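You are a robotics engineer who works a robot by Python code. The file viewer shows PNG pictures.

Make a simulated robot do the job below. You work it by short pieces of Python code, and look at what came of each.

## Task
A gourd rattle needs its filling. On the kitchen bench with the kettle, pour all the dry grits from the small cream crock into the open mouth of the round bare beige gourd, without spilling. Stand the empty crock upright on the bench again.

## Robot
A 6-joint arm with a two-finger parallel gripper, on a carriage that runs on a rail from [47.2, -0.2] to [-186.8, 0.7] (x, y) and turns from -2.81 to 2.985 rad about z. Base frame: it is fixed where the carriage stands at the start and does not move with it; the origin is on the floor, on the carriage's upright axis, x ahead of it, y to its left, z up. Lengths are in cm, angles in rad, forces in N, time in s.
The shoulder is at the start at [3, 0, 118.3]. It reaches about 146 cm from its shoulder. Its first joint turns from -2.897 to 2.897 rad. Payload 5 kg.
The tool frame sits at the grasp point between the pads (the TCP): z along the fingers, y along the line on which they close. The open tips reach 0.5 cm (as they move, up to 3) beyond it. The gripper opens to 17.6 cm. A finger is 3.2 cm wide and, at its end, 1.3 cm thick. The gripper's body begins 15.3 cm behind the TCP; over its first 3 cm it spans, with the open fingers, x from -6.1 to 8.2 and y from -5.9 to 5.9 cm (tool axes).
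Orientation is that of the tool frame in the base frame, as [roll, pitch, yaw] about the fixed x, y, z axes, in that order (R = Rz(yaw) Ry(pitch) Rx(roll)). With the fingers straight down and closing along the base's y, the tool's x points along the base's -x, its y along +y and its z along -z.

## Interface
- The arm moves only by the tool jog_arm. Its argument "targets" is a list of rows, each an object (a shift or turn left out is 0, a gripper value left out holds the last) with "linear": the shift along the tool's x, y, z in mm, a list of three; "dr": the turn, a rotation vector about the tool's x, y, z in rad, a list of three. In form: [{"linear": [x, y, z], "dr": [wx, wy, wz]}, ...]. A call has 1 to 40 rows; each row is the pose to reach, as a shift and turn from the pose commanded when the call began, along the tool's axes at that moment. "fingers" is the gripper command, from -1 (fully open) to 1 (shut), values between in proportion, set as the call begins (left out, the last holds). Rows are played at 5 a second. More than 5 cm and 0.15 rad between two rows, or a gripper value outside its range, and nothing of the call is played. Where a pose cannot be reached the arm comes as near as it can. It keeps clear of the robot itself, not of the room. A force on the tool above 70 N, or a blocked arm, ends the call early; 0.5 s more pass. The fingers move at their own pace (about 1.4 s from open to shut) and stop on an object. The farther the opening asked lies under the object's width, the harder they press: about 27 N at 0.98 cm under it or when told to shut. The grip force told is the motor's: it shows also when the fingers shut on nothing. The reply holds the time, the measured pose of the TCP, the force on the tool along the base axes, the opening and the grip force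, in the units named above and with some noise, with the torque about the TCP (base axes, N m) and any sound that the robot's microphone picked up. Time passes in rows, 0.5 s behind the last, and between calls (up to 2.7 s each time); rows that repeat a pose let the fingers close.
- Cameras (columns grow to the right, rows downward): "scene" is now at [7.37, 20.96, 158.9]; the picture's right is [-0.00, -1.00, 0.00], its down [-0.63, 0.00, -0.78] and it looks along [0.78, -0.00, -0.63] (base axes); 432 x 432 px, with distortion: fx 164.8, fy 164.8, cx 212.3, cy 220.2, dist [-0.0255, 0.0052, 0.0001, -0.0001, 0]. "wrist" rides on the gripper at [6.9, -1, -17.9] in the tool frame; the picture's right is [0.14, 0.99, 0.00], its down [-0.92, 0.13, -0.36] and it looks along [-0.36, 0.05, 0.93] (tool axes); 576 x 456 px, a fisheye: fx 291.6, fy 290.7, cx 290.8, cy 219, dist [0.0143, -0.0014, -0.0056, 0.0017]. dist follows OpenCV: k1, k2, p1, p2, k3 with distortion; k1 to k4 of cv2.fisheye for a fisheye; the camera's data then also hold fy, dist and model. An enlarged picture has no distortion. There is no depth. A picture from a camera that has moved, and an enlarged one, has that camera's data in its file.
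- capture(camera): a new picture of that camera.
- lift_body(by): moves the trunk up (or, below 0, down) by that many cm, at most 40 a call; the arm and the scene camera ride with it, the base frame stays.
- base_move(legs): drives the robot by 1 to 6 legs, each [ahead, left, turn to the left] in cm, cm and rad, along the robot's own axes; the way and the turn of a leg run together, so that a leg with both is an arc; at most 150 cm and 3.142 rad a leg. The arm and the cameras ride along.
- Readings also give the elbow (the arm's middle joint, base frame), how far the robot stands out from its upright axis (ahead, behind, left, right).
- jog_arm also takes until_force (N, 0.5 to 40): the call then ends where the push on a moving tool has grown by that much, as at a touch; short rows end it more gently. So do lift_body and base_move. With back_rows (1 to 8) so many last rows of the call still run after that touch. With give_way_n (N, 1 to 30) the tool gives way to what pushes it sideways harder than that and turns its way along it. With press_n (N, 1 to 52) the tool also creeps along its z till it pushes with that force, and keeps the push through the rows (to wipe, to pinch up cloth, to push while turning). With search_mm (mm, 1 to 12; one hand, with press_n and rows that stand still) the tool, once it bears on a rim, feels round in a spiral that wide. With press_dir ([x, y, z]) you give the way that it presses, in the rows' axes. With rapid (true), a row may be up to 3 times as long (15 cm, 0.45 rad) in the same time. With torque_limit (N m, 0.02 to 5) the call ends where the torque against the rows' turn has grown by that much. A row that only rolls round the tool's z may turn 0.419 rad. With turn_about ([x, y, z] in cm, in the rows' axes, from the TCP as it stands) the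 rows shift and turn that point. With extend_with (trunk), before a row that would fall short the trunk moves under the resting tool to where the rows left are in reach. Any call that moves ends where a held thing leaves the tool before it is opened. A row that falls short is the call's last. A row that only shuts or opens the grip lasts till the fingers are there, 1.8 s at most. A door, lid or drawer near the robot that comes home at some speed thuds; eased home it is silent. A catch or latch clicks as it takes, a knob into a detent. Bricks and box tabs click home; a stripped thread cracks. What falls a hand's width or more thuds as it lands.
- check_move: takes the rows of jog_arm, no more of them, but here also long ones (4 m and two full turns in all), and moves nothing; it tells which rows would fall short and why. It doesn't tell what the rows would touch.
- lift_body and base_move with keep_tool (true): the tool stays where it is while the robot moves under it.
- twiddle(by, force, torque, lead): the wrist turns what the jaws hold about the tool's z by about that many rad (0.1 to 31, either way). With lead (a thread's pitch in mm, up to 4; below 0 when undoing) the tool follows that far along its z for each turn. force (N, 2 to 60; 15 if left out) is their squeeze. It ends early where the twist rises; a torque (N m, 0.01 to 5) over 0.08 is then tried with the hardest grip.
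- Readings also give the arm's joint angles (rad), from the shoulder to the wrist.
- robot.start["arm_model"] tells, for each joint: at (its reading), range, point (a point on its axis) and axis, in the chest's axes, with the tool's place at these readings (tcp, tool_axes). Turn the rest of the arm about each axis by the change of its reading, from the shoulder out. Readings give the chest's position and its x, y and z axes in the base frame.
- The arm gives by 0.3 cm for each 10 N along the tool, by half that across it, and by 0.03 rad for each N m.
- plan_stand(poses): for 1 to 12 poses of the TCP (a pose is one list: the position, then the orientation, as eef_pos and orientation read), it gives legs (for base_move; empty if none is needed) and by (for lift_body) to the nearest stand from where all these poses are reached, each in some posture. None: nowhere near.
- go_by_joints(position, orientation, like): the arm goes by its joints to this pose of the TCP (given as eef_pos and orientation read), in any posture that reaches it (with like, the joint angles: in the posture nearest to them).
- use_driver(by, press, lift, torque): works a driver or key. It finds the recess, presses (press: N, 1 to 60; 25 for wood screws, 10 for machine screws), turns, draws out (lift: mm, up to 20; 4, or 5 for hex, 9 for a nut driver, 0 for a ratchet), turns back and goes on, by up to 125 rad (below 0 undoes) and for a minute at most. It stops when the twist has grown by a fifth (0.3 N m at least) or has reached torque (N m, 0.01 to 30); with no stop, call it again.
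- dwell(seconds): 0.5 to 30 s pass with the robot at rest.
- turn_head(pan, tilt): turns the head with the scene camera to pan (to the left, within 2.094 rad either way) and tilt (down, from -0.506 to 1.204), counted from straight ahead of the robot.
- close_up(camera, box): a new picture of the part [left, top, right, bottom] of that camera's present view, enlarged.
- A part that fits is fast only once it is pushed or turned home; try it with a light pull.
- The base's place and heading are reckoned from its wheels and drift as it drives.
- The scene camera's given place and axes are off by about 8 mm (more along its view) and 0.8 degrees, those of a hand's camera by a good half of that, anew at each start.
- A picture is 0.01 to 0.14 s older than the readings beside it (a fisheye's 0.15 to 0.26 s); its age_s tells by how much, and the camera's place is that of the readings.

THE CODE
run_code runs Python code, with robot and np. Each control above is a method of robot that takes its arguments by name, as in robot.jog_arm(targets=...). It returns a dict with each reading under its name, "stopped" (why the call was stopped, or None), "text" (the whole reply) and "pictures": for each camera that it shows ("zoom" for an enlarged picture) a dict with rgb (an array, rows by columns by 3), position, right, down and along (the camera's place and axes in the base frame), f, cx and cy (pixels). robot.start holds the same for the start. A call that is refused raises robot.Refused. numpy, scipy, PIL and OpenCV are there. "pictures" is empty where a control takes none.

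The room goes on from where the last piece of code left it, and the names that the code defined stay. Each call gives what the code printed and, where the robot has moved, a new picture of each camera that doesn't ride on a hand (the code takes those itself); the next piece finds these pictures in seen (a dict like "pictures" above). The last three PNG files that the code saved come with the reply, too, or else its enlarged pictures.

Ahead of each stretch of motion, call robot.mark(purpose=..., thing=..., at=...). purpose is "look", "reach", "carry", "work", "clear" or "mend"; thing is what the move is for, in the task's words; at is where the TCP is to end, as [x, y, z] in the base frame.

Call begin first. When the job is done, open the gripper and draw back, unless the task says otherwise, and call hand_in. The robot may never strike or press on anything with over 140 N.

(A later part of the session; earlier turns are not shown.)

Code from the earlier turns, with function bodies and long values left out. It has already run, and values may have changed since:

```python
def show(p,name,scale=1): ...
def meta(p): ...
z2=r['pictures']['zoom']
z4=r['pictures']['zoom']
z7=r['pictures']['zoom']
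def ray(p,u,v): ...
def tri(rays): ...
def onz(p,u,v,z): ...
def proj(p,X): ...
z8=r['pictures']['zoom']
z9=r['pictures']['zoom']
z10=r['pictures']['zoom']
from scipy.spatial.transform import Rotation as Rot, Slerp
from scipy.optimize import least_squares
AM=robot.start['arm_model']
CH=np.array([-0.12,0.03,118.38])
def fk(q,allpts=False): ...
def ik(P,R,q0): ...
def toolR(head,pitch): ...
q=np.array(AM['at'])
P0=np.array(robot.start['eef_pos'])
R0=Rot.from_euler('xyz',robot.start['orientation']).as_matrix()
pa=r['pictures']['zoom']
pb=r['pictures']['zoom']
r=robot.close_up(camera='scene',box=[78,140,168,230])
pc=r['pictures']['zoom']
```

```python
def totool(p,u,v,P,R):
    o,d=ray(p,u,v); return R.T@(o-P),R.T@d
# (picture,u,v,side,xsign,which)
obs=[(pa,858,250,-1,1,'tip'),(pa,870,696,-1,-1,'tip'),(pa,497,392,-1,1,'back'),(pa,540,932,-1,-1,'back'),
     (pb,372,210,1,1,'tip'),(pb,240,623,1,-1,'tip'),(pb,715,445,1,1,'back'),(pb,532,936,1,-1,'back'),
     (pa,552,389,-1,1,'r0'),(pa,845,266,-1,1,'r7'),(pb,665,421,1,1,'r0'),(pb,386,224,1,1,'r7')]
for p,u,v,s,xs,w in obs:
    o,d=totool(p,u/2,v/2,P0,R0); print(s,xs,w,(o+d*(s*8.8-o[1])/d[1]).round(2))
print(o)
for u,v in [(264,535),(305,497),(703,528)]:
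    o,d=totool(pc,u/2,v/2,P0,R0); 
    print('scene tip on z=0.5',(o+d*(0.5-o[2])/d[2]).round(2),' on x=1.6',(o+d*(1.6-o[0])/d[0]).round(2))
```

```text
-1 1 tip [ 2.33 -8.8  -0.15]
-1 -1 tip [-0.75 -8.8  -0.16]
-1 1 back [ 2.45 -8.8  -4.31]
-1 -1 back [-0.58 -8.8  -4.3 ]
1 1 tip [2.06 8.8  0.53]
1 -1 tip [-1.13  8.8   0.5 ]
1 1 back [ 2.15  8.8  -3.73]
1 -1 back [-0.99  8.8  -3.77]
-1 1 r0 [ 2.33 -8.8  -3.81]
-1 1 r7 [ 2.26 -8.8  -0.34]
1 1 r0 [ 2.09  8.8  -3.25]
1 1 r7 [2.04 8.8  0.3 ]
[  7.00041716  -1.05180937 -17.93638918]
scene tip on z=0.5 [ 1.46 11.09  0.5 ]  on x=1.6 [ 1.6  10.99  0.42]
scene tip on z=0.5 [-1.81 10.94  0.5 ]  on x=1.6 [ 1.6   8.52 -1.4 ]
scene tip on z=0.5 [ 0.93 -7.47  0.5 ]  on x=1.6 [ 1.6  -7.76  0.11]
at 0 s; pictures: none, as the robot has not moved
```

```python
state={'P':P0.copy(),'R':R0.copy(),'q':np.array(robot.start['joint angles'])}
LOG=[]
def upd(r):
    state['P']=np.array(r['eef_pos']);state['R']=Rot.from_euler('xyz',r['orientation']).as_matrix();state['q']=np.array(r['joint angles']);state['r']=r
    LOG.append(r['text'])
def rows_of(poses,P=None,R=None):
    P=state['P'] if P is None else P;R=state['R'] if R is None else R
    return [{'linear':[float(v) for v in (R.T@(p-P)*10)],'dr':[float(v) for v in Rot.from_matrix(R.T@r).as_rotvec()]} for p,r in poses]
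def steps(poses):
    pp=[(state['P'],state['R'])]+list(poses)
    return max(np.linalg.norm(a[0]-b[0]) for a,b in zip(pp,pp[1:])),max(Rot.from_matrix(a[1].T@b[1]).magnitude() for a,b in zip(pp,pp[1:]))
def mj(t): return t**3*(10-15*t+6*t*t)
def ss(t): return t*t*(3-2*t)
def brief(r):
    print({k:r.get(k) for k in('time_s','stopped','eef_pos','orientation','ft_force','moment','width','grasp_force','joint angles')})
    ex=[l for l in r['text'].split('\n') if not any(l.startswith(k) for k in('time_s','eef_pos','orientation','ft_force','moment','width','grasp_force','joint angles','elbow','trunk','robot x','stands','chest','head'))]
    print(ex)
G=np.array([86.4,25.9,91.3]);RG=toolR(-85,25)
PRE=G-10*RG[:,2]
sl=Slerp([0,1],Rot.from_matrix([R0,RG]))
N=24
ctrl=[P0,P0+np.array([8,-4,-8]),PRE-RG[:,2]*6+np.array([0,0,4]),PRE]
def bez(c,t): return (1-t)**3*c[0]+3*(1-t)**2*t*c[1]+3*(1-t)*t*t*c[2]+t**3*c[3]
poses=[(bez(ctrl,ss(i/N)),sl(ss(i/N)).as_matrix()) for i in range(1,N+1)]
print(steps(poses))
qq=state['q']
for p,r_ in poses[::3]+[poses[-1]]:
    qq,e=ik(p,r_,qq);print(p.round(1),qq.round(2),round(e,2),fk(qq,1)[2][5].round(0))
o,d=ray(pc,600/2,338/2);print('hopper',o+d*(108-o[0])/d[0])
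print(robot.check_move(targets=rows_of(poses))['text'])
```

```text
(np.float64(2.8769679644064183), 0.12037448786561634)
[ 66.3  52.8 125.6] [-0.7   0.54  0.    1.4  -0.    1.2   0.69] 0.0 [ 66.  53. 159.]
[ 68.   51.9 123.8] [-0.68  0.6   0.    1.32 -0.02  1.3   0.58] 0.0 [ 70.  54. 157.]
[ 71.3  49.9 120. ] [-0.66  0.73  0.    1.18 -0.08  1.48  0.38] 0.0 [ 76.  57. 152.]
[ 75.7  46.9 114.3] [-0.65  0.9   0.    1.   -0.2   1.66  0.11] 0.0 [ 82.  60. 144.]
[ 80.1  43.2 107.9] [-0.65  1.07  0.    0.85 -0.38  1.8  -0.18] 0.0 [ 87.  63. 134.]
[ 83.4  39.6 102.2] [-0.66  1.19  0.    0.8  -0.58  1.83 -0.45] 0.0 [ 87.  65. 123.]
[85.1 36.9 98. ] [-0.67  1.24  0.    0.87 -0.74  1.78 -0.63] 0.0 [ 86.  65. 115.]
[85.6 35.3 95.9] [-0.68  1.25  0.    0.95 -0.84  1.73 -0.71] 0.0 [ 84.  65. 111.]
[85.6 34.9 95.5] [-0.68  1.25  0.    0.98 -0.86  1.72 -0.73] 0.0 [ 83.  65. 110.]
hopper [108.          67.10321047 115.19465067]
every row is in reach
at 0 s; pictures: scene
```

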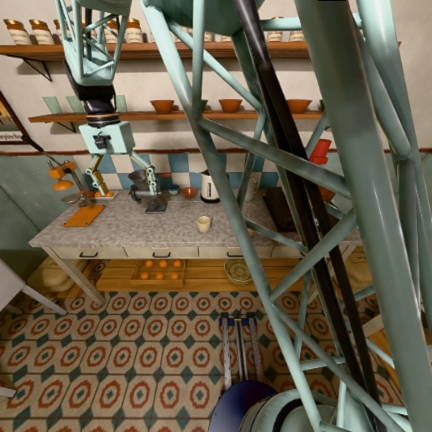

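```python
robot.mark(purpose='reach',thing='small cream crock',at=[float(v) for v in G])
r=robot.jog_arm(targets=rows_of(poses),fingers=-0.45); upd(r); brief(r)
P1,R1=state['P'].copy(),state['R'].copy()
r=robot.capture(camera='wrist'); w1=r['pictures']['wrist']; show(w1,'w1.png',1.8); print(meta(w1)); print(r.get('eef_pos'),r.get('orientation'))
```

```text
{'time_s': 5.3, 'stopped': None, 'eef_pos': [85.41, 34.89, 95.61], 'orientation': [-3.139, -1.14, -1.483], 'ft_force': [0.8, -0.3, 0.3], 'moment': [-0.01, -0.01, -0.02], 'width': 12.79, 'grasp_force': 0.0, 'joint angles': [-0.684, 1.246, 0.0, 0.984, -0.866, 1.716, -0.723]}
["joints allow a turn about the tool's z of: [3.665, -2.269]"]
{'position': array([ 85.19,  48.33, 109.38]), 'right': array([-0.9813, -0.1477,  0.1239]), 'down': array([-0.1922,  0.7011, -0.6867]), 'along': array([ 0.0146, -0.6976, -0.7163]), 'f': 291.6, 'cx': 290.8, 'cy': 219.0, 'fy': 290.7, 'dist': array([ 0.0143, -0.0014, -0.0056,  0.0017]), 'model': 'fisheye', 'age_s': 0.237}
None None
at 5 s; pictures: scene, w1.png
```

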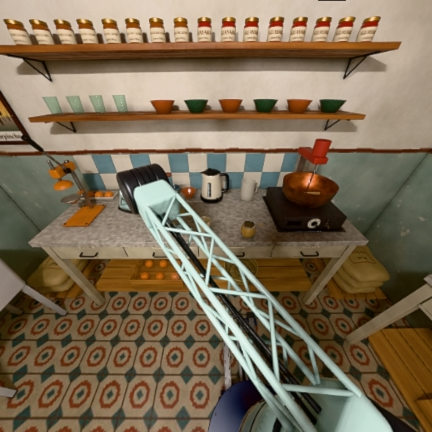

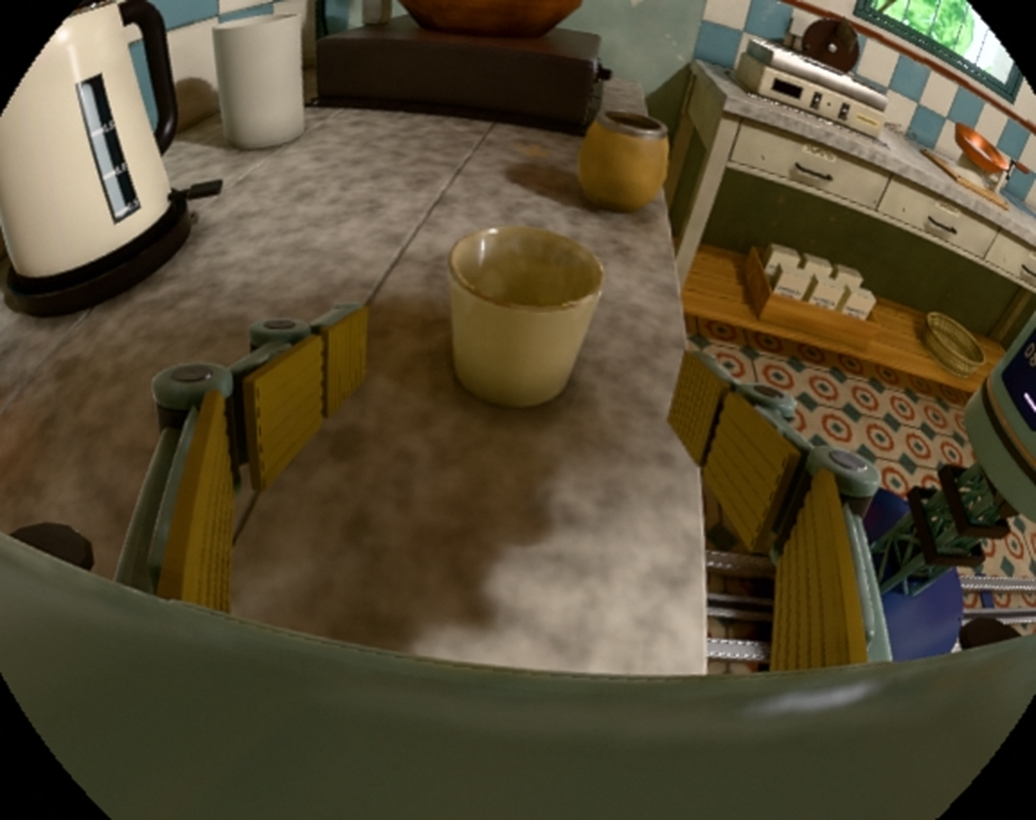

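```python
r=robot.close_up(camera='wrist',box=[232,115,352,235]); a1=r['pictures']['zoom']; show(a1,'a1.png',2); print(meta(a1))
r=robot.close_up(camera='wrist',box=[310,50,384,124]); a2=r['pictures']['zoom']; show(a2,'a2.png',2); print(meta(a2))
r=robot.close_up(camera='scene',box=[230,212,266,248]); a3=r['pictures']['zoom']; show(a3,'a3.png',2.5); print(meta(a3))
```

```text
{'position': array([ 85.19,  48.33, 109.38]), 'right': array([-0.9813, -0.1477,  0.1239]), 'down': array([-0.1922,  0.7011, -0.6867]), 'along': array([ 0.0146, -0.6976, -0.7163]), 'f': 1323.7, 'cx': 281.9, 'cy': 501.6, 'age_s': 0.237}
{'position': array([ 85.19,  48.33, 109.38]), 'right': array([-0.9813, -0.1477,  0.1239]), 'down': array([-0.1922,  0.7011, -0.6867]), 'along': array([ 0.0146, -0.6976, -0.7163]), 'f': 1689.7, 'cx': -85.5, 'cy': 1148.0, 'age_s': 0.237}
{'position': array([  7.38,  20.96, 158.9 ]), 'right': array([-0.0037, -1.    ,  0.    ]), 'down': array([-0.6307,  0.0023, -0.776 ]), 'along': array([ 0.776 , -0.0029, -0.6307]), 'f': 1971.1, 'cx': -212.1, 'cy': 97.9, 'age_s': 0.034}
at 5 s; pictures: a1.png, a2.png, a3.png
```

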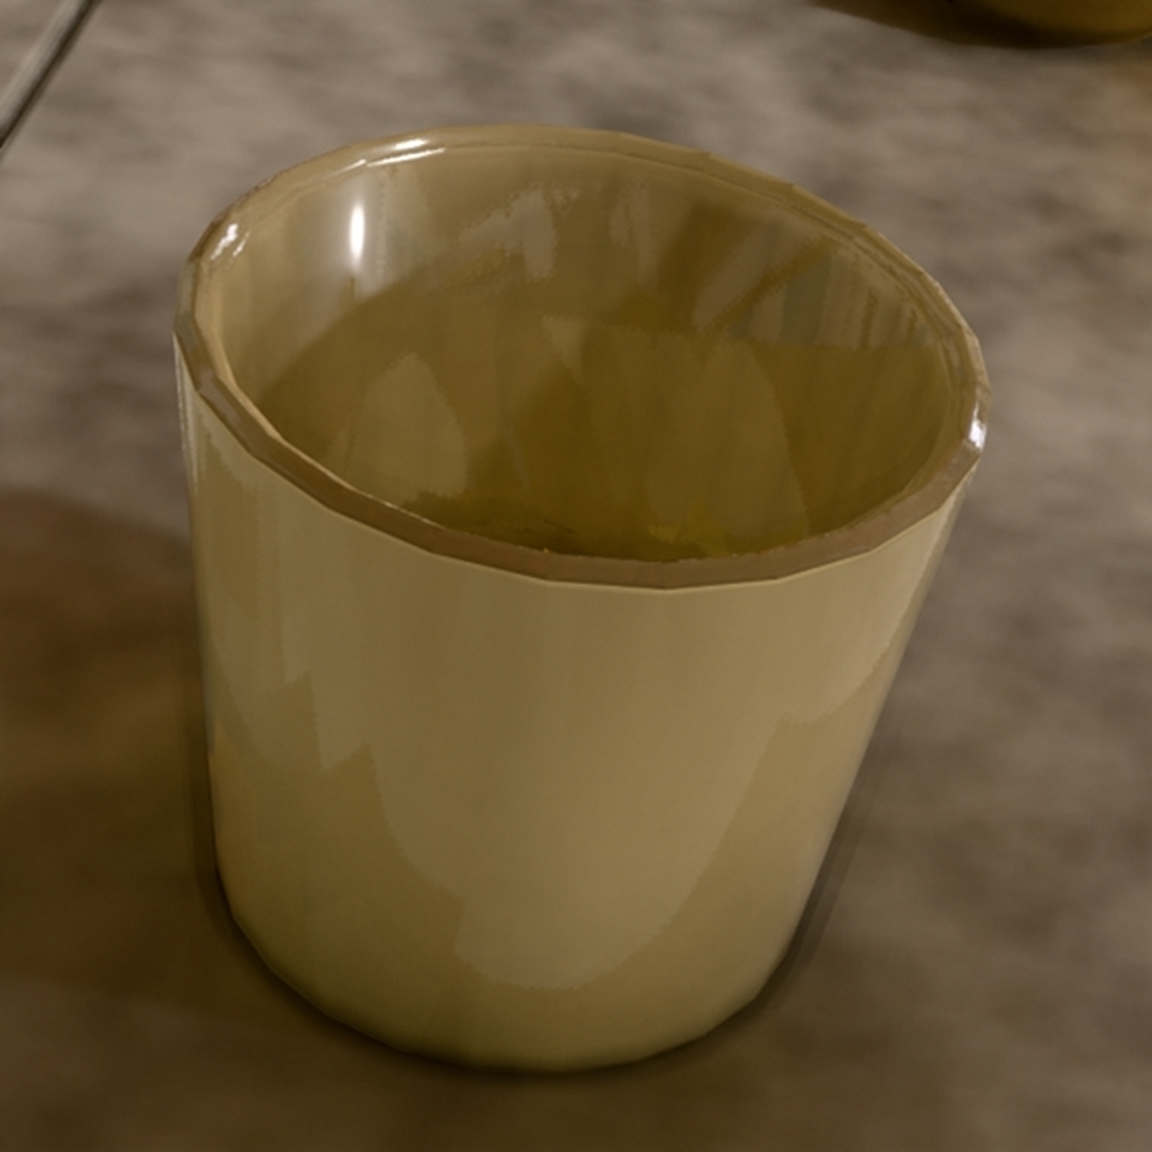

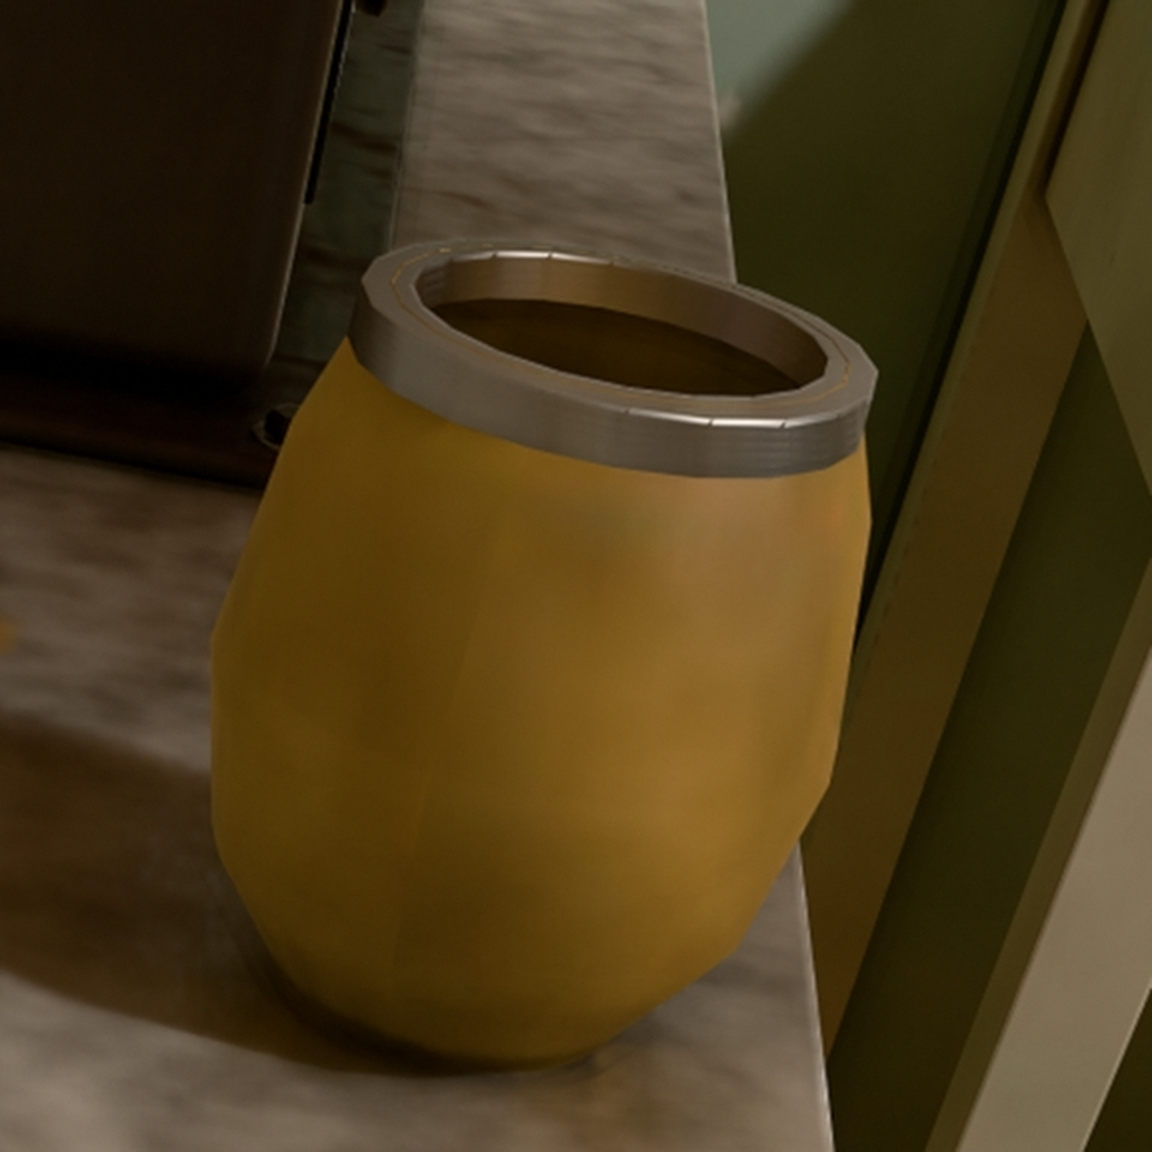

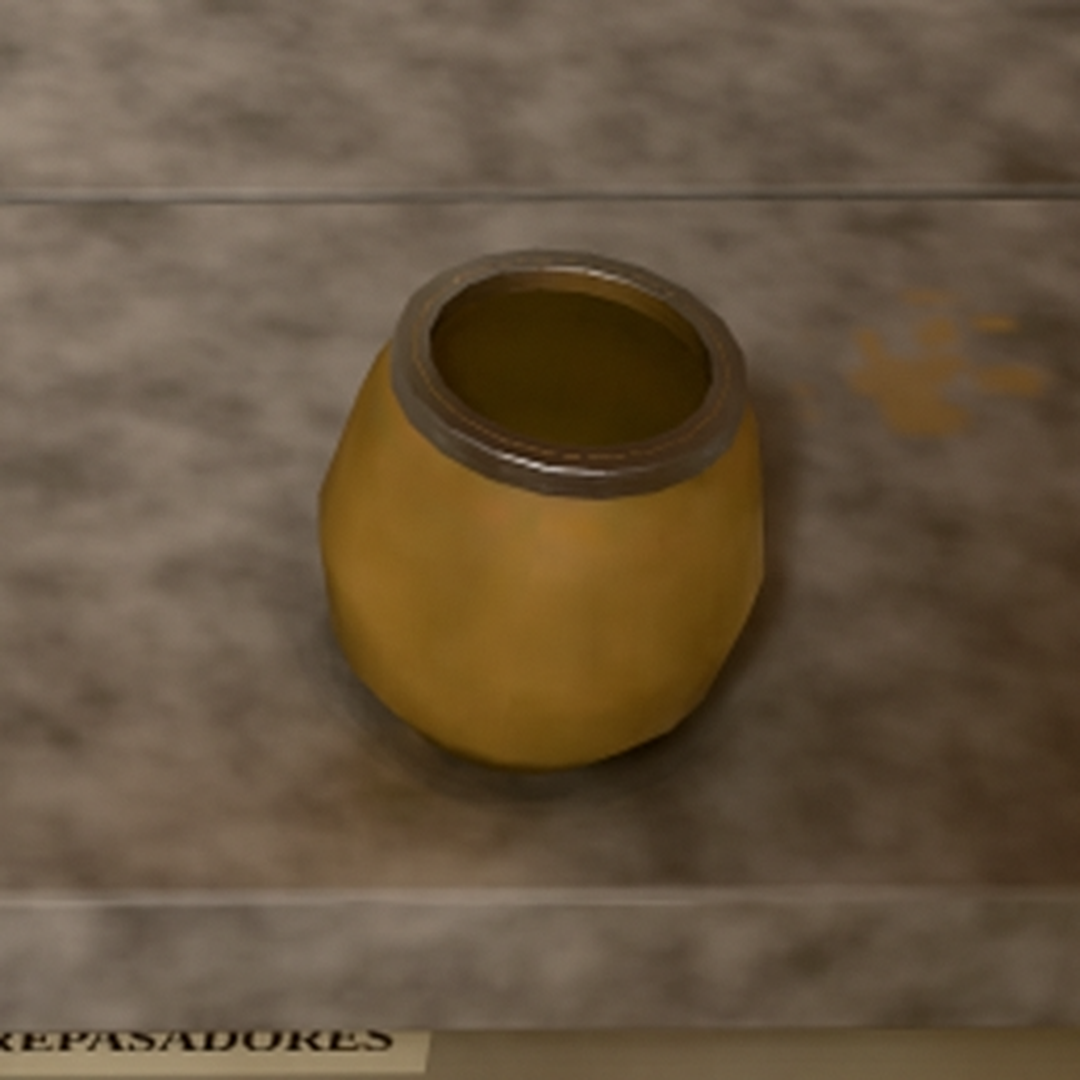

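```python
def camfix(p,c):
    Rg=np.stack([p['right'],p['down'],p['along']],1).astype(float)
    U_,_,Vt=np.linalg.svd(Rg);Rg=U_@Vt
    Rt=Rg@Rot.from_rotvec(c[3:]).as_matrix()
    q=dict(p);q['position']=np.array(p['position'])+Rg@c[:3];q['right'],q['down'],q['along']=Rt.T
    return q
def rays(p,uv):
    uv=np.asarray(uv,float)
    if p.get('model') in('fisheye','radial'):
        return np.array(p['position']),np.array([ray(p,u,v)[1] for u,v in uv])
    d=np.outer((uv[:,0]-p['cx'])/p['f'],p['right'])+np.outer((uv[:,1]-p['cy'])/p['f'],p['down'])+np.array(p['along'])
    return np.array(p['position']),d/np.linalg.norm(d,axis=1)[:,None]
def px(l,s): return (np.array(l,float)+0.5)/s-0.5
def circ_res(o,d,C,r,n=np.array([0,0,1.])):
    # angular distance (mrad) of rays from a circle
    t=((C-o)@n)/(d@n);X=o+d*t[:,None];v=X-C;rr=np.linalg.norm(v,axis=1);u=v/rr[:,None]
    tan=np.cross(n,u);m=np.cross(d,tan);m/=np.linalg.norm(m,axis=1)[:,None]
    return (rr-r)*np.abs((u*m).sum(1))/np.abs(t)*1000
CO=[ # name, pic, cam, pts
('crim',a1,'w',px([(187,262),(213,220),(272,176),(345,146),(432,128),(520,124),(615,132),(707,152),(793,184),(868,226),(935,280),(975,335),(991,392),(945,503),(870,552),(775,580),(662,590),(548,581),(435,553),(330,508),(250,455),(197,390),(175,325)],2)),
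('cbase',a1,'w',px([(232,915),(265,965),(312,1005),(385,1045),(465,1066),(555,1072),(640,1060),(705,1035),(756,998),(788,948)],2)),
('crim',z7,'s',px([(284,362),(296,325),(330,293),(380,272),(430,265),(480,271),(525,290),(560,322),(571,355),(510,430),(430,447),(350,432),(305,402)],2)),
('cbase',z7,'s',px([(330,575),(365,605),(436,621),(500,605),(540,575)],2)),
('crim',pa,'w',px([(458,990),(490,1040),(540,1083),(610,1110),(680,1120),(745,1111),(797,1080),(843,965),(830,900),(795,845),(738,793)],2)),
('gin',a2,'w',px([(416,285),(428,267),(455,257),(500,253),(552,255),(612,262),(675,277),(735,297),(785,321),(817,345),(827,366),(818,382),(790,392),(745,397),(690,394),(630,386),(565,371),(505,350),(455,326),(425,303)],2)),
('gout',a2,'w',px([(362,278),(375,257),(410,243),(465,238),(740,283),(810,312),(858,344),(878,374),(868,400),(835,416),(783,424),(710,423),(628,411)],2)),
('gin',a3,'s',px([(431,345),(440,312),(470,285),(520,270),(580,271),(640,290),(688,325),(711,370),(700,410),(660,436),(590,446),(520,434),(465,405),(440,375)],2.5)),
('gout',a3,'s',px([(398,325),(415,292),(460,264),(530,249),(600,255),(670,278),(720,318),(746,370)],2.5)),
('gin',z10,'w',px([(236,430),(245,395),(275,373),(310,369),(350,380),(395,408),(430,445),(450,490),(245,470),(270,507),(298,530)],1.5)),
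('gout',z10,'w',px([(211,425),(218,388),(243,360),(280,346),(225,478),(255,515)],1.5)),
]
LO=[('seam',z7,'s',px([(0,325),(280,322),(600,319),(860,317)],2)),('seam',a3,'s',px([(0,202),(540,197),(1080,196)],2.5)),
('seam',z9,'s',px([(0,631),(860,626)],2)),('seam',z4,'w',px([(185,622),(520,665),(860,708)],1.5)),('seam',a1,'w',px([(88,0),(0,135)],2)),('seam',z8,'w',px([(640,2),(860,34)],1.5)),
('edge',z7,'s',px([(0,829),(432,826),(860,822)],2)),('edge',a3,'s',px([(0,902),(540,896)],2.5)),('edge',a2,'w',px([(703,0),(735,280),(800,850),(833,1150)],2)),
('edge',pa,'w',px([(865,310),(1150,350)],2)),('edge',pb,'w',px([(0,218),(340,268)],2))]
PO=[[(z8,'w',px([(226,204)],1.5)),(z9,'s',px([(534,446)],2))],[(z8,'w',px([(613,251)],1.5)),(z9,'s',px([(188,449)],2))]]
PAD=[(p,'w',px([(u,v)],2),s,xs,w,P0,R0) for p,u,v,s,xs,w in obs[:8]]+[(pc,'s',px([(264,535)],2),1,1,'tip',P0,R0),(pc,'s',px([(305,497)],2),1,-1,'tip',P0,R0)]
names=['cx','cy','ctop','cr','cbr','zb','gx','gy','gz','gri','gro','seam','edge','slope','pw','ptip','pback']
x0=np.r_[np.zeros(12),86.4,25.9,94.5,4.1,3.4,87.3,80.4,-.5,96,2.7,3.3,97.3,75.3,0,1.55,.45,-3.75]
def resid(x,verbose=False):
    cam={'w':x[:6],'s':x[6:12]};v=dict(zip(names,x[12:]));out=[]
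    circ={'crim':(np.array([v['cx'],v['cy'],v['ctop']]),v['cr']),'cbase':(np.array([v['cx'],v['cy'],v['zb']]),v['cbr']),
          'gin':(np.array([v['gx'],v['gy'],v['gz']]),v['gri']),'gout':(np.array([v['gx'],v['gy'],v['gz']]),v['gro'])}
    for n,p,c,uv in CO:
        o,d=rays(camfix(p,cam[c]),uv);e=circ_res(o,d,*circ[n]);out.append(e/(2.5 if c=='w' else 1.5))
        if verbose: print(n,c,e.round(1))
    for n,p,c,uv in LO:
        o,d=rays(camfix(p,cam[c]),uv);A=np.array([v[n],0,v['zb']]);T=np.array([v['slope'],1,0]);m=np.cross(T,A-o);m/=np.linalg.norm(m)
        e=d@m*1000;out.append(e/(2 if n=='seam' else 4))
        if verbose: print(n,c,e.round(1))
    for pr in PO:
        (o1,d1),(o2,d2)=[rays(camfix(p,cam[c]),uv) for p,c,uv in pr];m=np.cross(d1[0],d2[0]);m/=np.linalg.norm(m);out.append([(o1-o2)@m/0.12])
        if verbose: print('pt',(o1-o2)@m)
    for p,c,uv,s,xs,w,P,R in PAD:
        o,d=rays(camfix(p,cam[c]),uv);X=P+R@np.array([xs*v['pw'],s*8.8,v['ptip'] if w=='tip' else v['pback']]);e=np.cross(X-o,d[0]);out.append(e/(0.07 if c=='w' else 0.15))
        if verbose: print('pad',c,np.linalg.norm(e).round(2))
    out+= [x[:3]/0.35,x[3:6]/0.006,x[6:9]/0.7,x[9:12]/0.01,[(v['ptip']-.45)/.15,(v['pw']-1.55)/.07]]
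    return np.concatenate(out)
sol=least_squares(resid,x0,loss='soft_l1');X=sol.x;resid(X,True)
cov=np.linalg.inv(sol.jac.T@sol.jac);sd=np.sqrt(np.diag(cov))
print(X[:12].round(4));print({n:(round(a,2),round(b,2)) for n,a,b in zip(names,X[12:].tolist(),sd[12:].tolist())})
```

```text
crim w [-1.9 -1.1 -0.9 -0.4  0.3  0.6  0.9  1.   0.6 -0.  -0.1 -0.3 -0.9 -0.5
  0.3  0.6  0.9  1.   0.7  0.5  0.8 -0.3 -1. ]
cbase w [-0.2  0.  -0.3  0.  -0.6 -0.8 -0.4  0.2  1.   1. ]
crim s [ 0.   0.1  0.4  0.6  0.8  0.4 -0.2 -0.3  0.2  0.3 -0.3 -1.1 -1.3]
cbase s [-0.1 -0.2  0.1 -0.2  0.1]
crim w [-0.6  0.9  1.8  0.9  1.1  1.8  1.4 -0.3 -0.2 -0.9 -1. ]
gin w [ 0.6  0.9  0.8  0.6  0.5  0.7  0.4  0.2 -0.1 -0.4 -1.3 -1.1 -1.  -0.7
 -0.8 -0.7 -0.6 -0.8 -0.7 -0.3]
gout w [ 1.2  0.9  0.7  0.3  0.2  0.1 -0.5 -1.3 -0.5  0.4  1.   1.3  1.2]
gin s [-0.2 -0.1  0.1  0.  -0.1 -0.3 -0.5 -0.2  0.3 -0.1 -0.4 -0.3 -0.1 -0.3]
gout s [-0.2 -0.  -0.4 -0.3 -0.4 -0.  -0.3 -0.2]
gin w [-0.   0.8  1.7  2.1  1.6  1.2  1.5  1.9 -0.2 -0.4 -0.9]
gout w [-0.4 -0.   0.5  1.6 -0.3 -1.2]
seam s [ 0.8  0.4 -0.1 -0.3]
seam s [ 0.4 -0.1  0.2]
seam s [0.8 0.5]
seam w [-0.3 -0.5 -0.4]
seam w [0.4 0.7]
seam w [-0.3 -1.9]
edge s [1.5 1.1 0.5]
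edge s [1.2 0.4]
edge w [-1.3 -1.2 -1.2 -1.4]
edge w [-0.   0.2]
edge w [1.1 0.6]
pt 0.0031653297213676446
pt 0.01595303999417106
pad w 0.01
pad w 0.04
pad w 0.07
pad w 0.07
pad w 0.05
pad w 0.04
pad w 0.03
pad w 0.06
pad s 0.09
pad s 0.03
[ 1.2800e-01  6.2730e-01  4.8600e-01  4.7000e-03 -2.3000e-03 -4.1000e-03
 -2.5770e-01 -2.0390e-01  3.9209e+00  2.1000e-03 -2.7000e-03  5.4000e-03]
{'cx': (86.43, 0.05), 'cy': (26.24, 0.21), 'ctop': (95.06, 0.13), 'cr': (3.93, 0.04), 'cbr': (3.3, 0.07), 'zb': (88.17, 0.21), 'gx': (80.83, 0.11), 'gy': (0.62, 0.33), 'gz': (96.84, 0.14), 'gri': (2.6, 0.04), 'gro': (3.25, 0.05), 'seam': (96.5, 0.19), 'edge': (75.29, 0.15), 'slope': (0.01, 0.0), 'pw': (1.56, 0.03), 'ptip': (0.44, 0.11), 'pback': (-3.69, 0.13)}
at 5 s; pictures: none, as the robot has not moved
```

```python
s2=least_squares(resid,X);print(s2.x[:12].round(3),{n:round(a,2) for n,a in zip(names,s2.x[12:].tolist())})
V=dict(zip(names,X[12:]))
AX=np.array([V['cx'],V['cy'],91.45]);G=AX-1.0*RG[:,2]
print(G)
N=9;Ps=state['P'].copy();sl=Slerp([0,1],Rot.from_matrix([state['R'],RG]))
poses=[(Ps+(G-Ps)*ss(i/N),sl(ss(i/N)).as_matrix()) for i in range(1,N+1)]
print(steps(poses))
robot.mark(purpose='reach',thing='small cream crock',at=[float(v) for v in G])
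r=robot.jog_arm(targets=rows_of(poses),fingers=-0.2); upd(r); brief(r)
P2,R2=state['P'].copy(),state['R'].copy()
r=robot.capture(camera='wrist'); w2=r['pictures']['wrist']; show(w2,'w2.png',1.8); print(meta(w2))
r=robot.close_up(camera='wrist',box=[180,90,400,310]); b1=r['pictures']['zoom']; show(b1,'b1.png',2); print(meta(b1))
r=robot.close_up(camera='wrist',box=[320,40,410,130]); b2=r['pictures']['zoom']; show(b2,'b2.png',2); print(meta(b2))
```

```text
[ 2.060e-01  6.170e-01  5.060e-01  5.000e-03 -6.000e-03 -4.000e-03
 -1.940e-01 -1.420e-01  3.276e+00  2.000e-03  0.000e+00  5.000e-03] {'cx': 86.48, 'cy': 25.96, 'ctop': 94.89, 'cr': 3.97, 'cbr': 3.33, 'zb': 87.91, 'gx': 80.87, 'gy': 0.11, 'gz': 96.68, 'gri': 2.62, 'gro': 3.27, 'seam': 96.72, 'edge': 75.36, 'slope': 0.0, 'pw': 1.56, 'ptip': 0.45, 'pback': -3.66}
[86.35169701 27.14643328 91.87261826]
(np.float64(1.4356872633470796), 0.0010516298817457588)
{'time_s': 7.4, 'stopped': None, 'eef_pos': [86.51, 27.27, 91.81], 'orientation': [-3.137, -1.133, -1.484], 'ft_force': [0.2, -0.4, -0.7], 'moment': [-0.02, 0.02, -0.05], 'width': 10.57, 'grasp_force': 0.1, 'joint angles': [-0.616, 1.225, 0.0, 1.134, -0.901, 1.59, -0.654]}
["joints allow a turn about the tool's z of: [3.665, -2.269]"]
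{'position': array([ 86.25,  40.65, 105.61]), 'right': array([-0.9813, -0.1484,  0.1225]), 'down': array([-0.1919,  0.7056, -0.6822]), 'along': array([ 0.0147, -0.6929, -0.7209]), 'f': 291.6, 'cx': 290.8, 'cy': 219.0, 'fy': 290.7, 'dist': array([ 0.0143, -0.0014, -0.0056,  0.0017]), 'model': 'fisheye', 'age_s': 0.216}
{'position': array([ 86.25,  40.65, 105.61]), 'right': array([-0.9813, -0.1484,  0.1225]), 'down': array([-0.1919,  0.7056, -0.6822]), 'along': array([ 0.0147, -0.6929, -0.7209]), 'f': 678.9, 'cx': 290.1, 'cy': 342.1, 'age_s': 0.216}
{'position': array([ 86.25,  40.65, 105.61]), 'right': array([-0.9813, -0.1484,  0.1225]), 'down': array([-0.1919,  0.7056, -0.6822]), 'along': array([ 0.0147, -0.6929, -0.7209]), 'f': 1323.7, 'cx': -111.1, 'cy': 995.1, 'age_s': 0.216}
at 7 s; pictures: scene, w2.png, b1.png, b2.png
```

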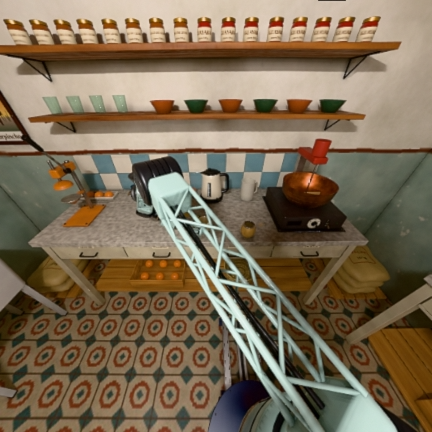

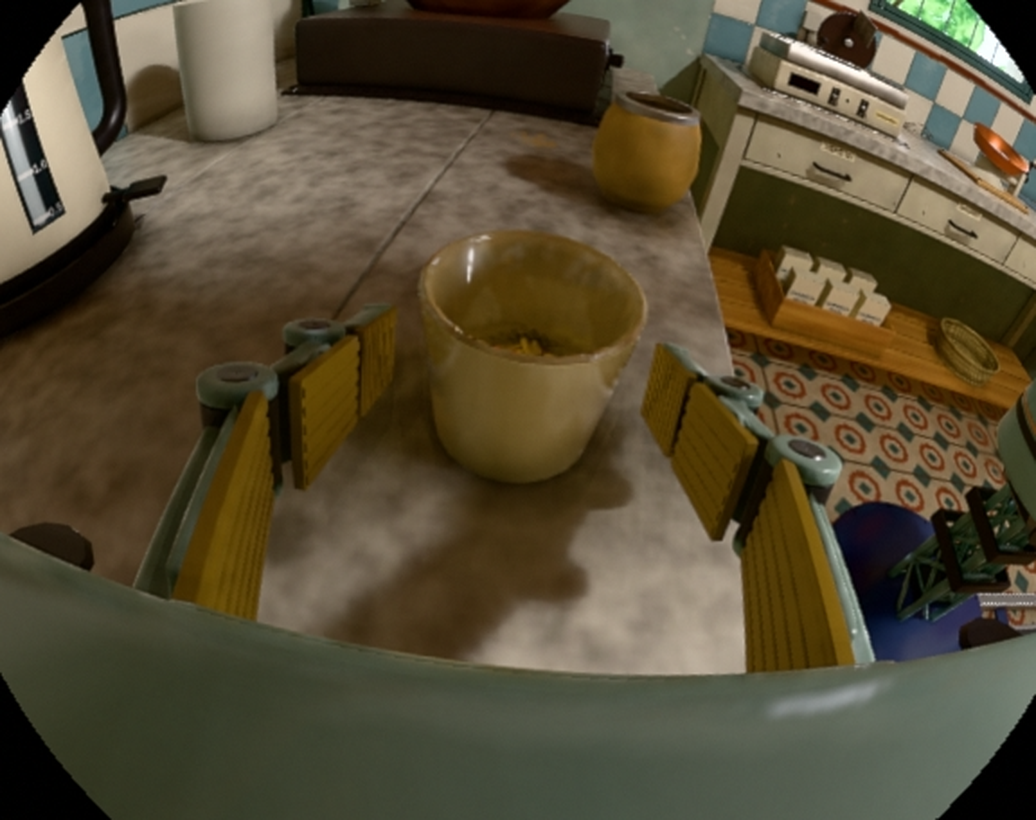

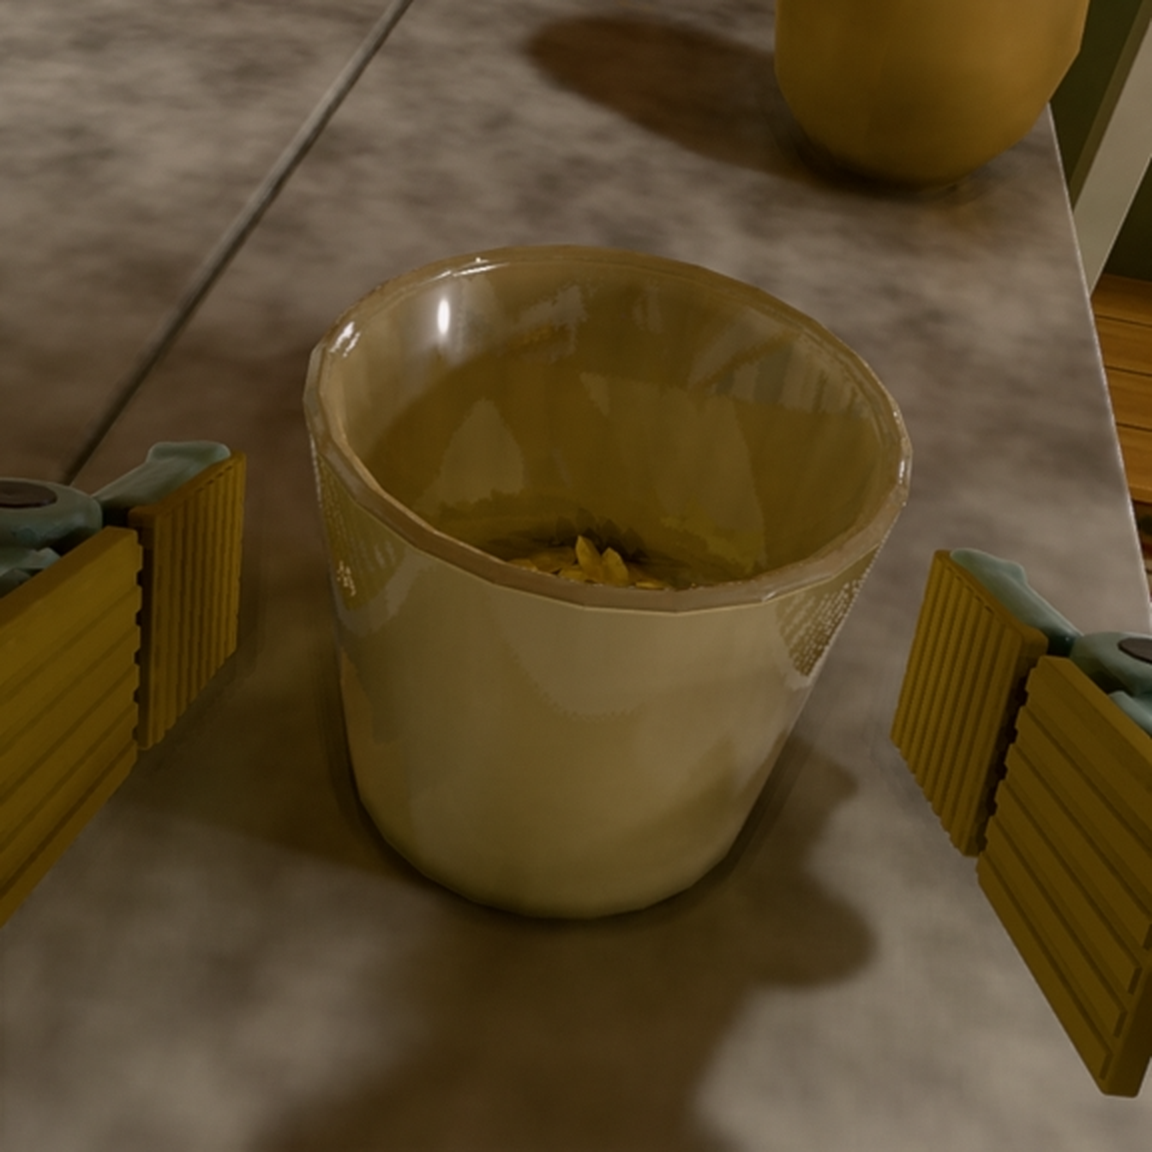

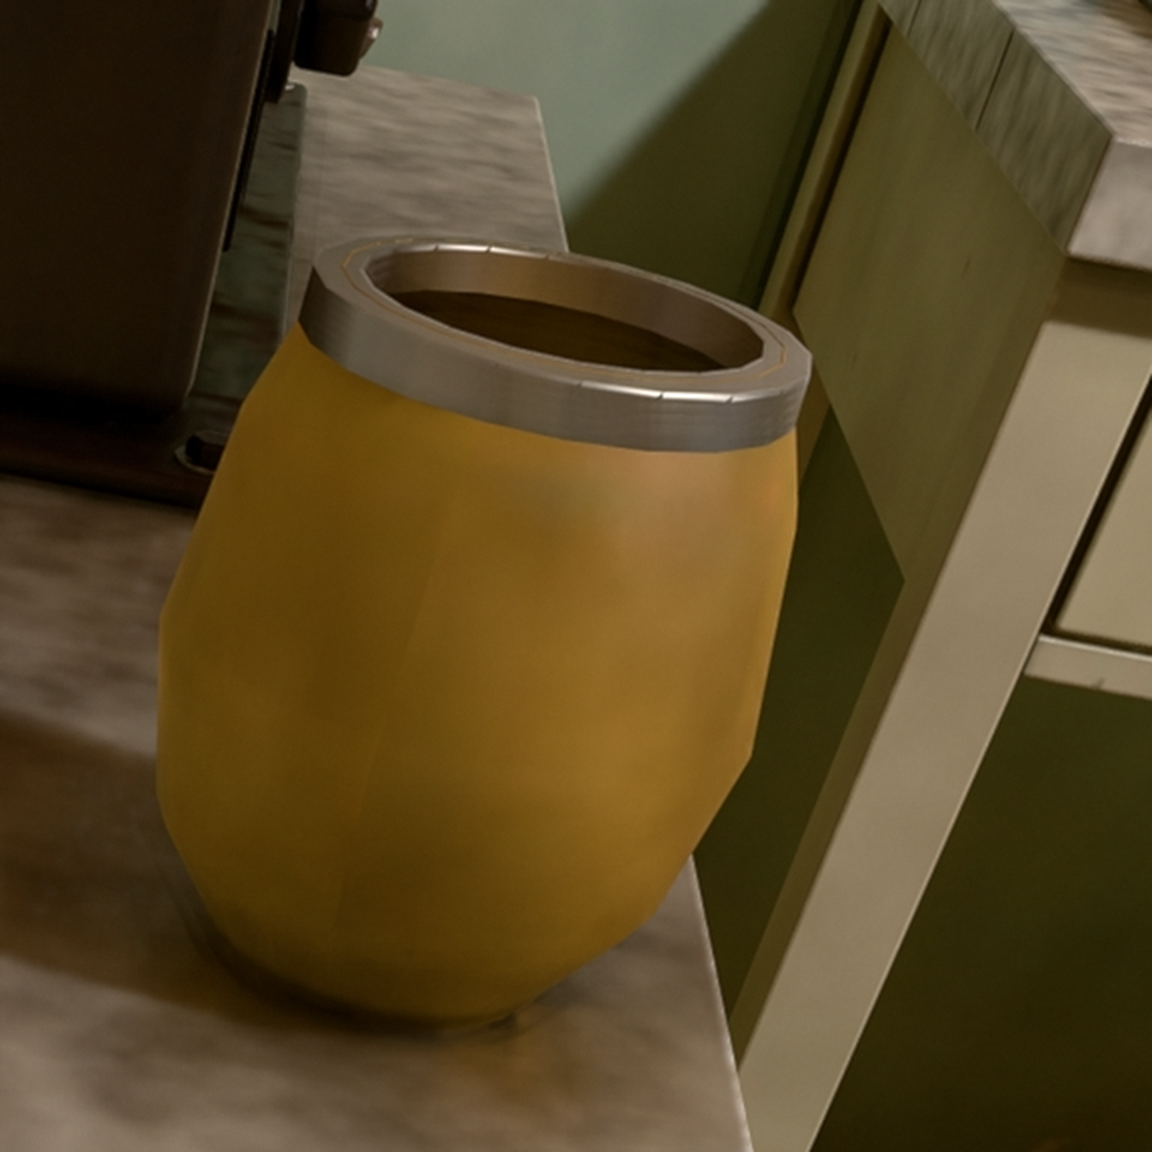

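```python
CO+=[('crim',b1,'w',px([(312,355),(338,318),(380,285),(440,260),(500,248),(565,244),(635,251),(700,266),(760,290),(815,320),(862,358),(895,402),(911,450),(905,500),(838,577),(762,603),(672,613),(583,607),(498,587),(422,552),(362,507),(322,457),(303,402)],2)),
('cbase',b1,'w',px([(362,802),(388,843),(425,878),(475,903),(525,916),(585,919),(640,910),(690,888),(727,855)],2)),
('gin',b2,'w',px([(364,269),(378,257),(405,250),(445,248),(492,250),(548,256),(605,267),(660,283),(710,303),(747,325),(764,345),(760,361),(735,370),(690,372),(640,369),(580,361),(515,347),(455,328),(405,306),(375,286)],2)),
('gout',b2,'w',px([(313,266),(328,249),(362,239),(410,236),(690,280),(750,306),(792,333),(812,358),(808,381),(780,394),(730,398),(662,396),(580,385)],2))]
LO+=[('seam',b1,'w',px([(402,0),(255,203),(72,472)],2)),('edge',b1,'w',px([(1052,105),(1092,300),(1150,620)],2)),('edge',b2,'w',px([(538,100),(567,250),(693,860),(752,1150)],2))]
sol=least_squares(resid,X,loss='soft_l1');X=sol.x;resid(X,True)
cov=np.linalg.inv(sol.jac.T@sol.jac);sd=np.sqrt(np.diag(cov));V=dict(zip(names,X[12:]))
print(X[:12].round(4));print({n:(round(a,2),round(b,2)) for n,a,b in zip(names,X[12:].tolist(),sd[12:].tolist())})
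for z in (V['zb'],91.45,V['ctop']): print('axis in tool',(R2.T@(np.array([V['cx'],V['cy'],z])-P2)).round(2))
bb=camfix(b1,X[:6])
for (u,v),s in [((245,455),-1),((237,650),-1),((150,510),-1),((150,748),-1),((936,551),1),((891,735),1),((1032,642),1),((965,853),1)]:
    o,d=totool(bb,u/2,v/2,P2,R2);print(s,(o+d*(s*5.29-o[1])/d[1]).round(2))
r=robot.close_up(camera='scene',box=[240,130,360,250]); h1=r['pictures']['zoom']; show(h1,'h1.png',2)
```

```text
crim w [-2.5 -1.1 -0.5  0.2  0.9  1.2  1.5  1.6  1.4  1.   1.6  2.1  2.4  2.7
  2.5  1.9  1.3  0.7 -0.3 -1.1 -1.1 -2.3 -2.5]
cbase w [-0.8 -0.6 -0.9 -0.4 -0.8 -0.7 -0.1  0.7  1.5  1.4]
crim s [-0.5 -0.5 -0.1  0.3  0.5  0.3 -0.3 -0.3  0.2  0.4 -0.1 -1.1 -1.5]
cbase s [-1.2 -1.2 -0.7 -0.9 -0.2]
crim w [-1.4  0.7  2.1  1.9  2.7  3.9  3.7  1.3  0.7 -0.7 -1.8]
gin w [ 1.1  2.7  3.1  3.1  3.   3.2  2.8  2.6  2.3  2.   1.2 -1.2 -3.2 -3.3
 -3.6 -3.6 -3.8 -4.3 -4.6 -3. ]
gout w [ 1.1  2.6  3.   2.8  2.5  2.3  1.9  1.1 -1.  -1.5 -1.4 -1.5 -1.9]
gin s [ 0.1  0.3  0.4  0.3  0.2 -0.1 -0.4 -0.2  0.2 -0.1 -0.4 -0.2  0.1 -0. ]
gout s [ 0.   0.2 -0.2 -0.1 -0.2  0.2 -0.2 -0.3]
gin w [0.3 0.5 0.5 0.7 0.5 0.4 1.2 2.  0.6 0.8 0.5]
gout w [ 0.  -0.2 -0.5  0.1  0.6 -0.1]
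crim w [ 0.2 -0.4  0.1  0.3  0.4  0.9  0.3 -0.  -1.4 -1.6 -1.8 -2.3 -2.2 -1.7
  2.2  0.6 -0.   0.2  0.7 -0.2 -1.2 -1.1  0.6]
cbase w [ 2.2  1.7  2.3  1.   0.  -0.8 -0.9 -0.9 -1.3]
gin w [ 0.6 -1.7 -2.  -2.1 -1.9 -1.5 -1.3 -1.4 -1.5 -1.6 -0.2  1.7  1.6  1.1
  0.8  0.8  0.8  0.6  0.5  0.5]
gout w [ 1.1 -2.3 -2.7 -2.8 -1.5 -2.  -2.6 -1.1  2.7  3.5  3.2  3.3  3.3]
seam s [1.  0.7 0.5 0.4]
seam s [1.2 0.9 1.4]
seam s [0.4 0.6]
seam w [-0.3 -0.5 -0.4]
seam w [0.1 0.5]
seam w [-0.4 -2. ]
edge s [2.6 2.6 2.4]
edge s [3.2 2.7]
edge w [-3.3 -2.   1.   2.4]
edge w [-0.1 -0.2]
edge w [-1.8 -2.6]
seam w [-1.5 -2.5  2.4]
edge w [-0.   1.8  0.1]
edge w [-4.  -4.  -1.3 -0.1]
pt -0.01647700846091143
pt 0.04761061024725144
pad w 0.05
pad w 0.04
pad w 0.12
pad w 0.12
pad w 0.09
pad w 0.08
pad w 0.05
pad w 0.09
pad s 0.16
pad s 0.02
[ 0.3374  0.4891  0.648   0.0027 -0.0134 -0.0036  0.1776  0.3238  2.3978
  0.0041  0.0036  0.0063]
{'cx': (86.64, 0.05), 'cy': (25.33, 0.14), 'ctop': (94.5, 0.09), 'cr': (4.03, 0.03), 'cbr': (3.42, 0.06), 'zb': (87.39, 0.14), 'gx': (81.03, 0.1), 'gy': (-0.91, 0.21), 'gz': (96.14, 0.11), 'gri': (2.65, 0.03), 'gro': (3.32, 0.04), 'seam': (97.19, 0.13), 'edge': (75.59, 0.12), 'slope': (0.0, 0.0), 'pw': (1.57, 0.03), 'ptip': (0.61, 0.12), 'pback': (-3.46, 0.14)}
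axis in tool [-3.18  0.05  3.64]
axis in tool [0.5  0.05 1.92]
axis in tool [3.26 0.04 0.62]
-1 [ 1.34 -5.29  2.8 ]
-1 [-1.85 -5.29  2.89]
-1 [ 1.64 -5.29 -1.86]
-1 [-1.57 -5.29 -1.63]
1 [1.38 5.29 2.58]
1 [-1.71  5.29  2.62]
1 [ 1.59  5.29 -2.18]
1 [-1.44  5.29 -1.87]
at 7 s; pictures: h1.png
```

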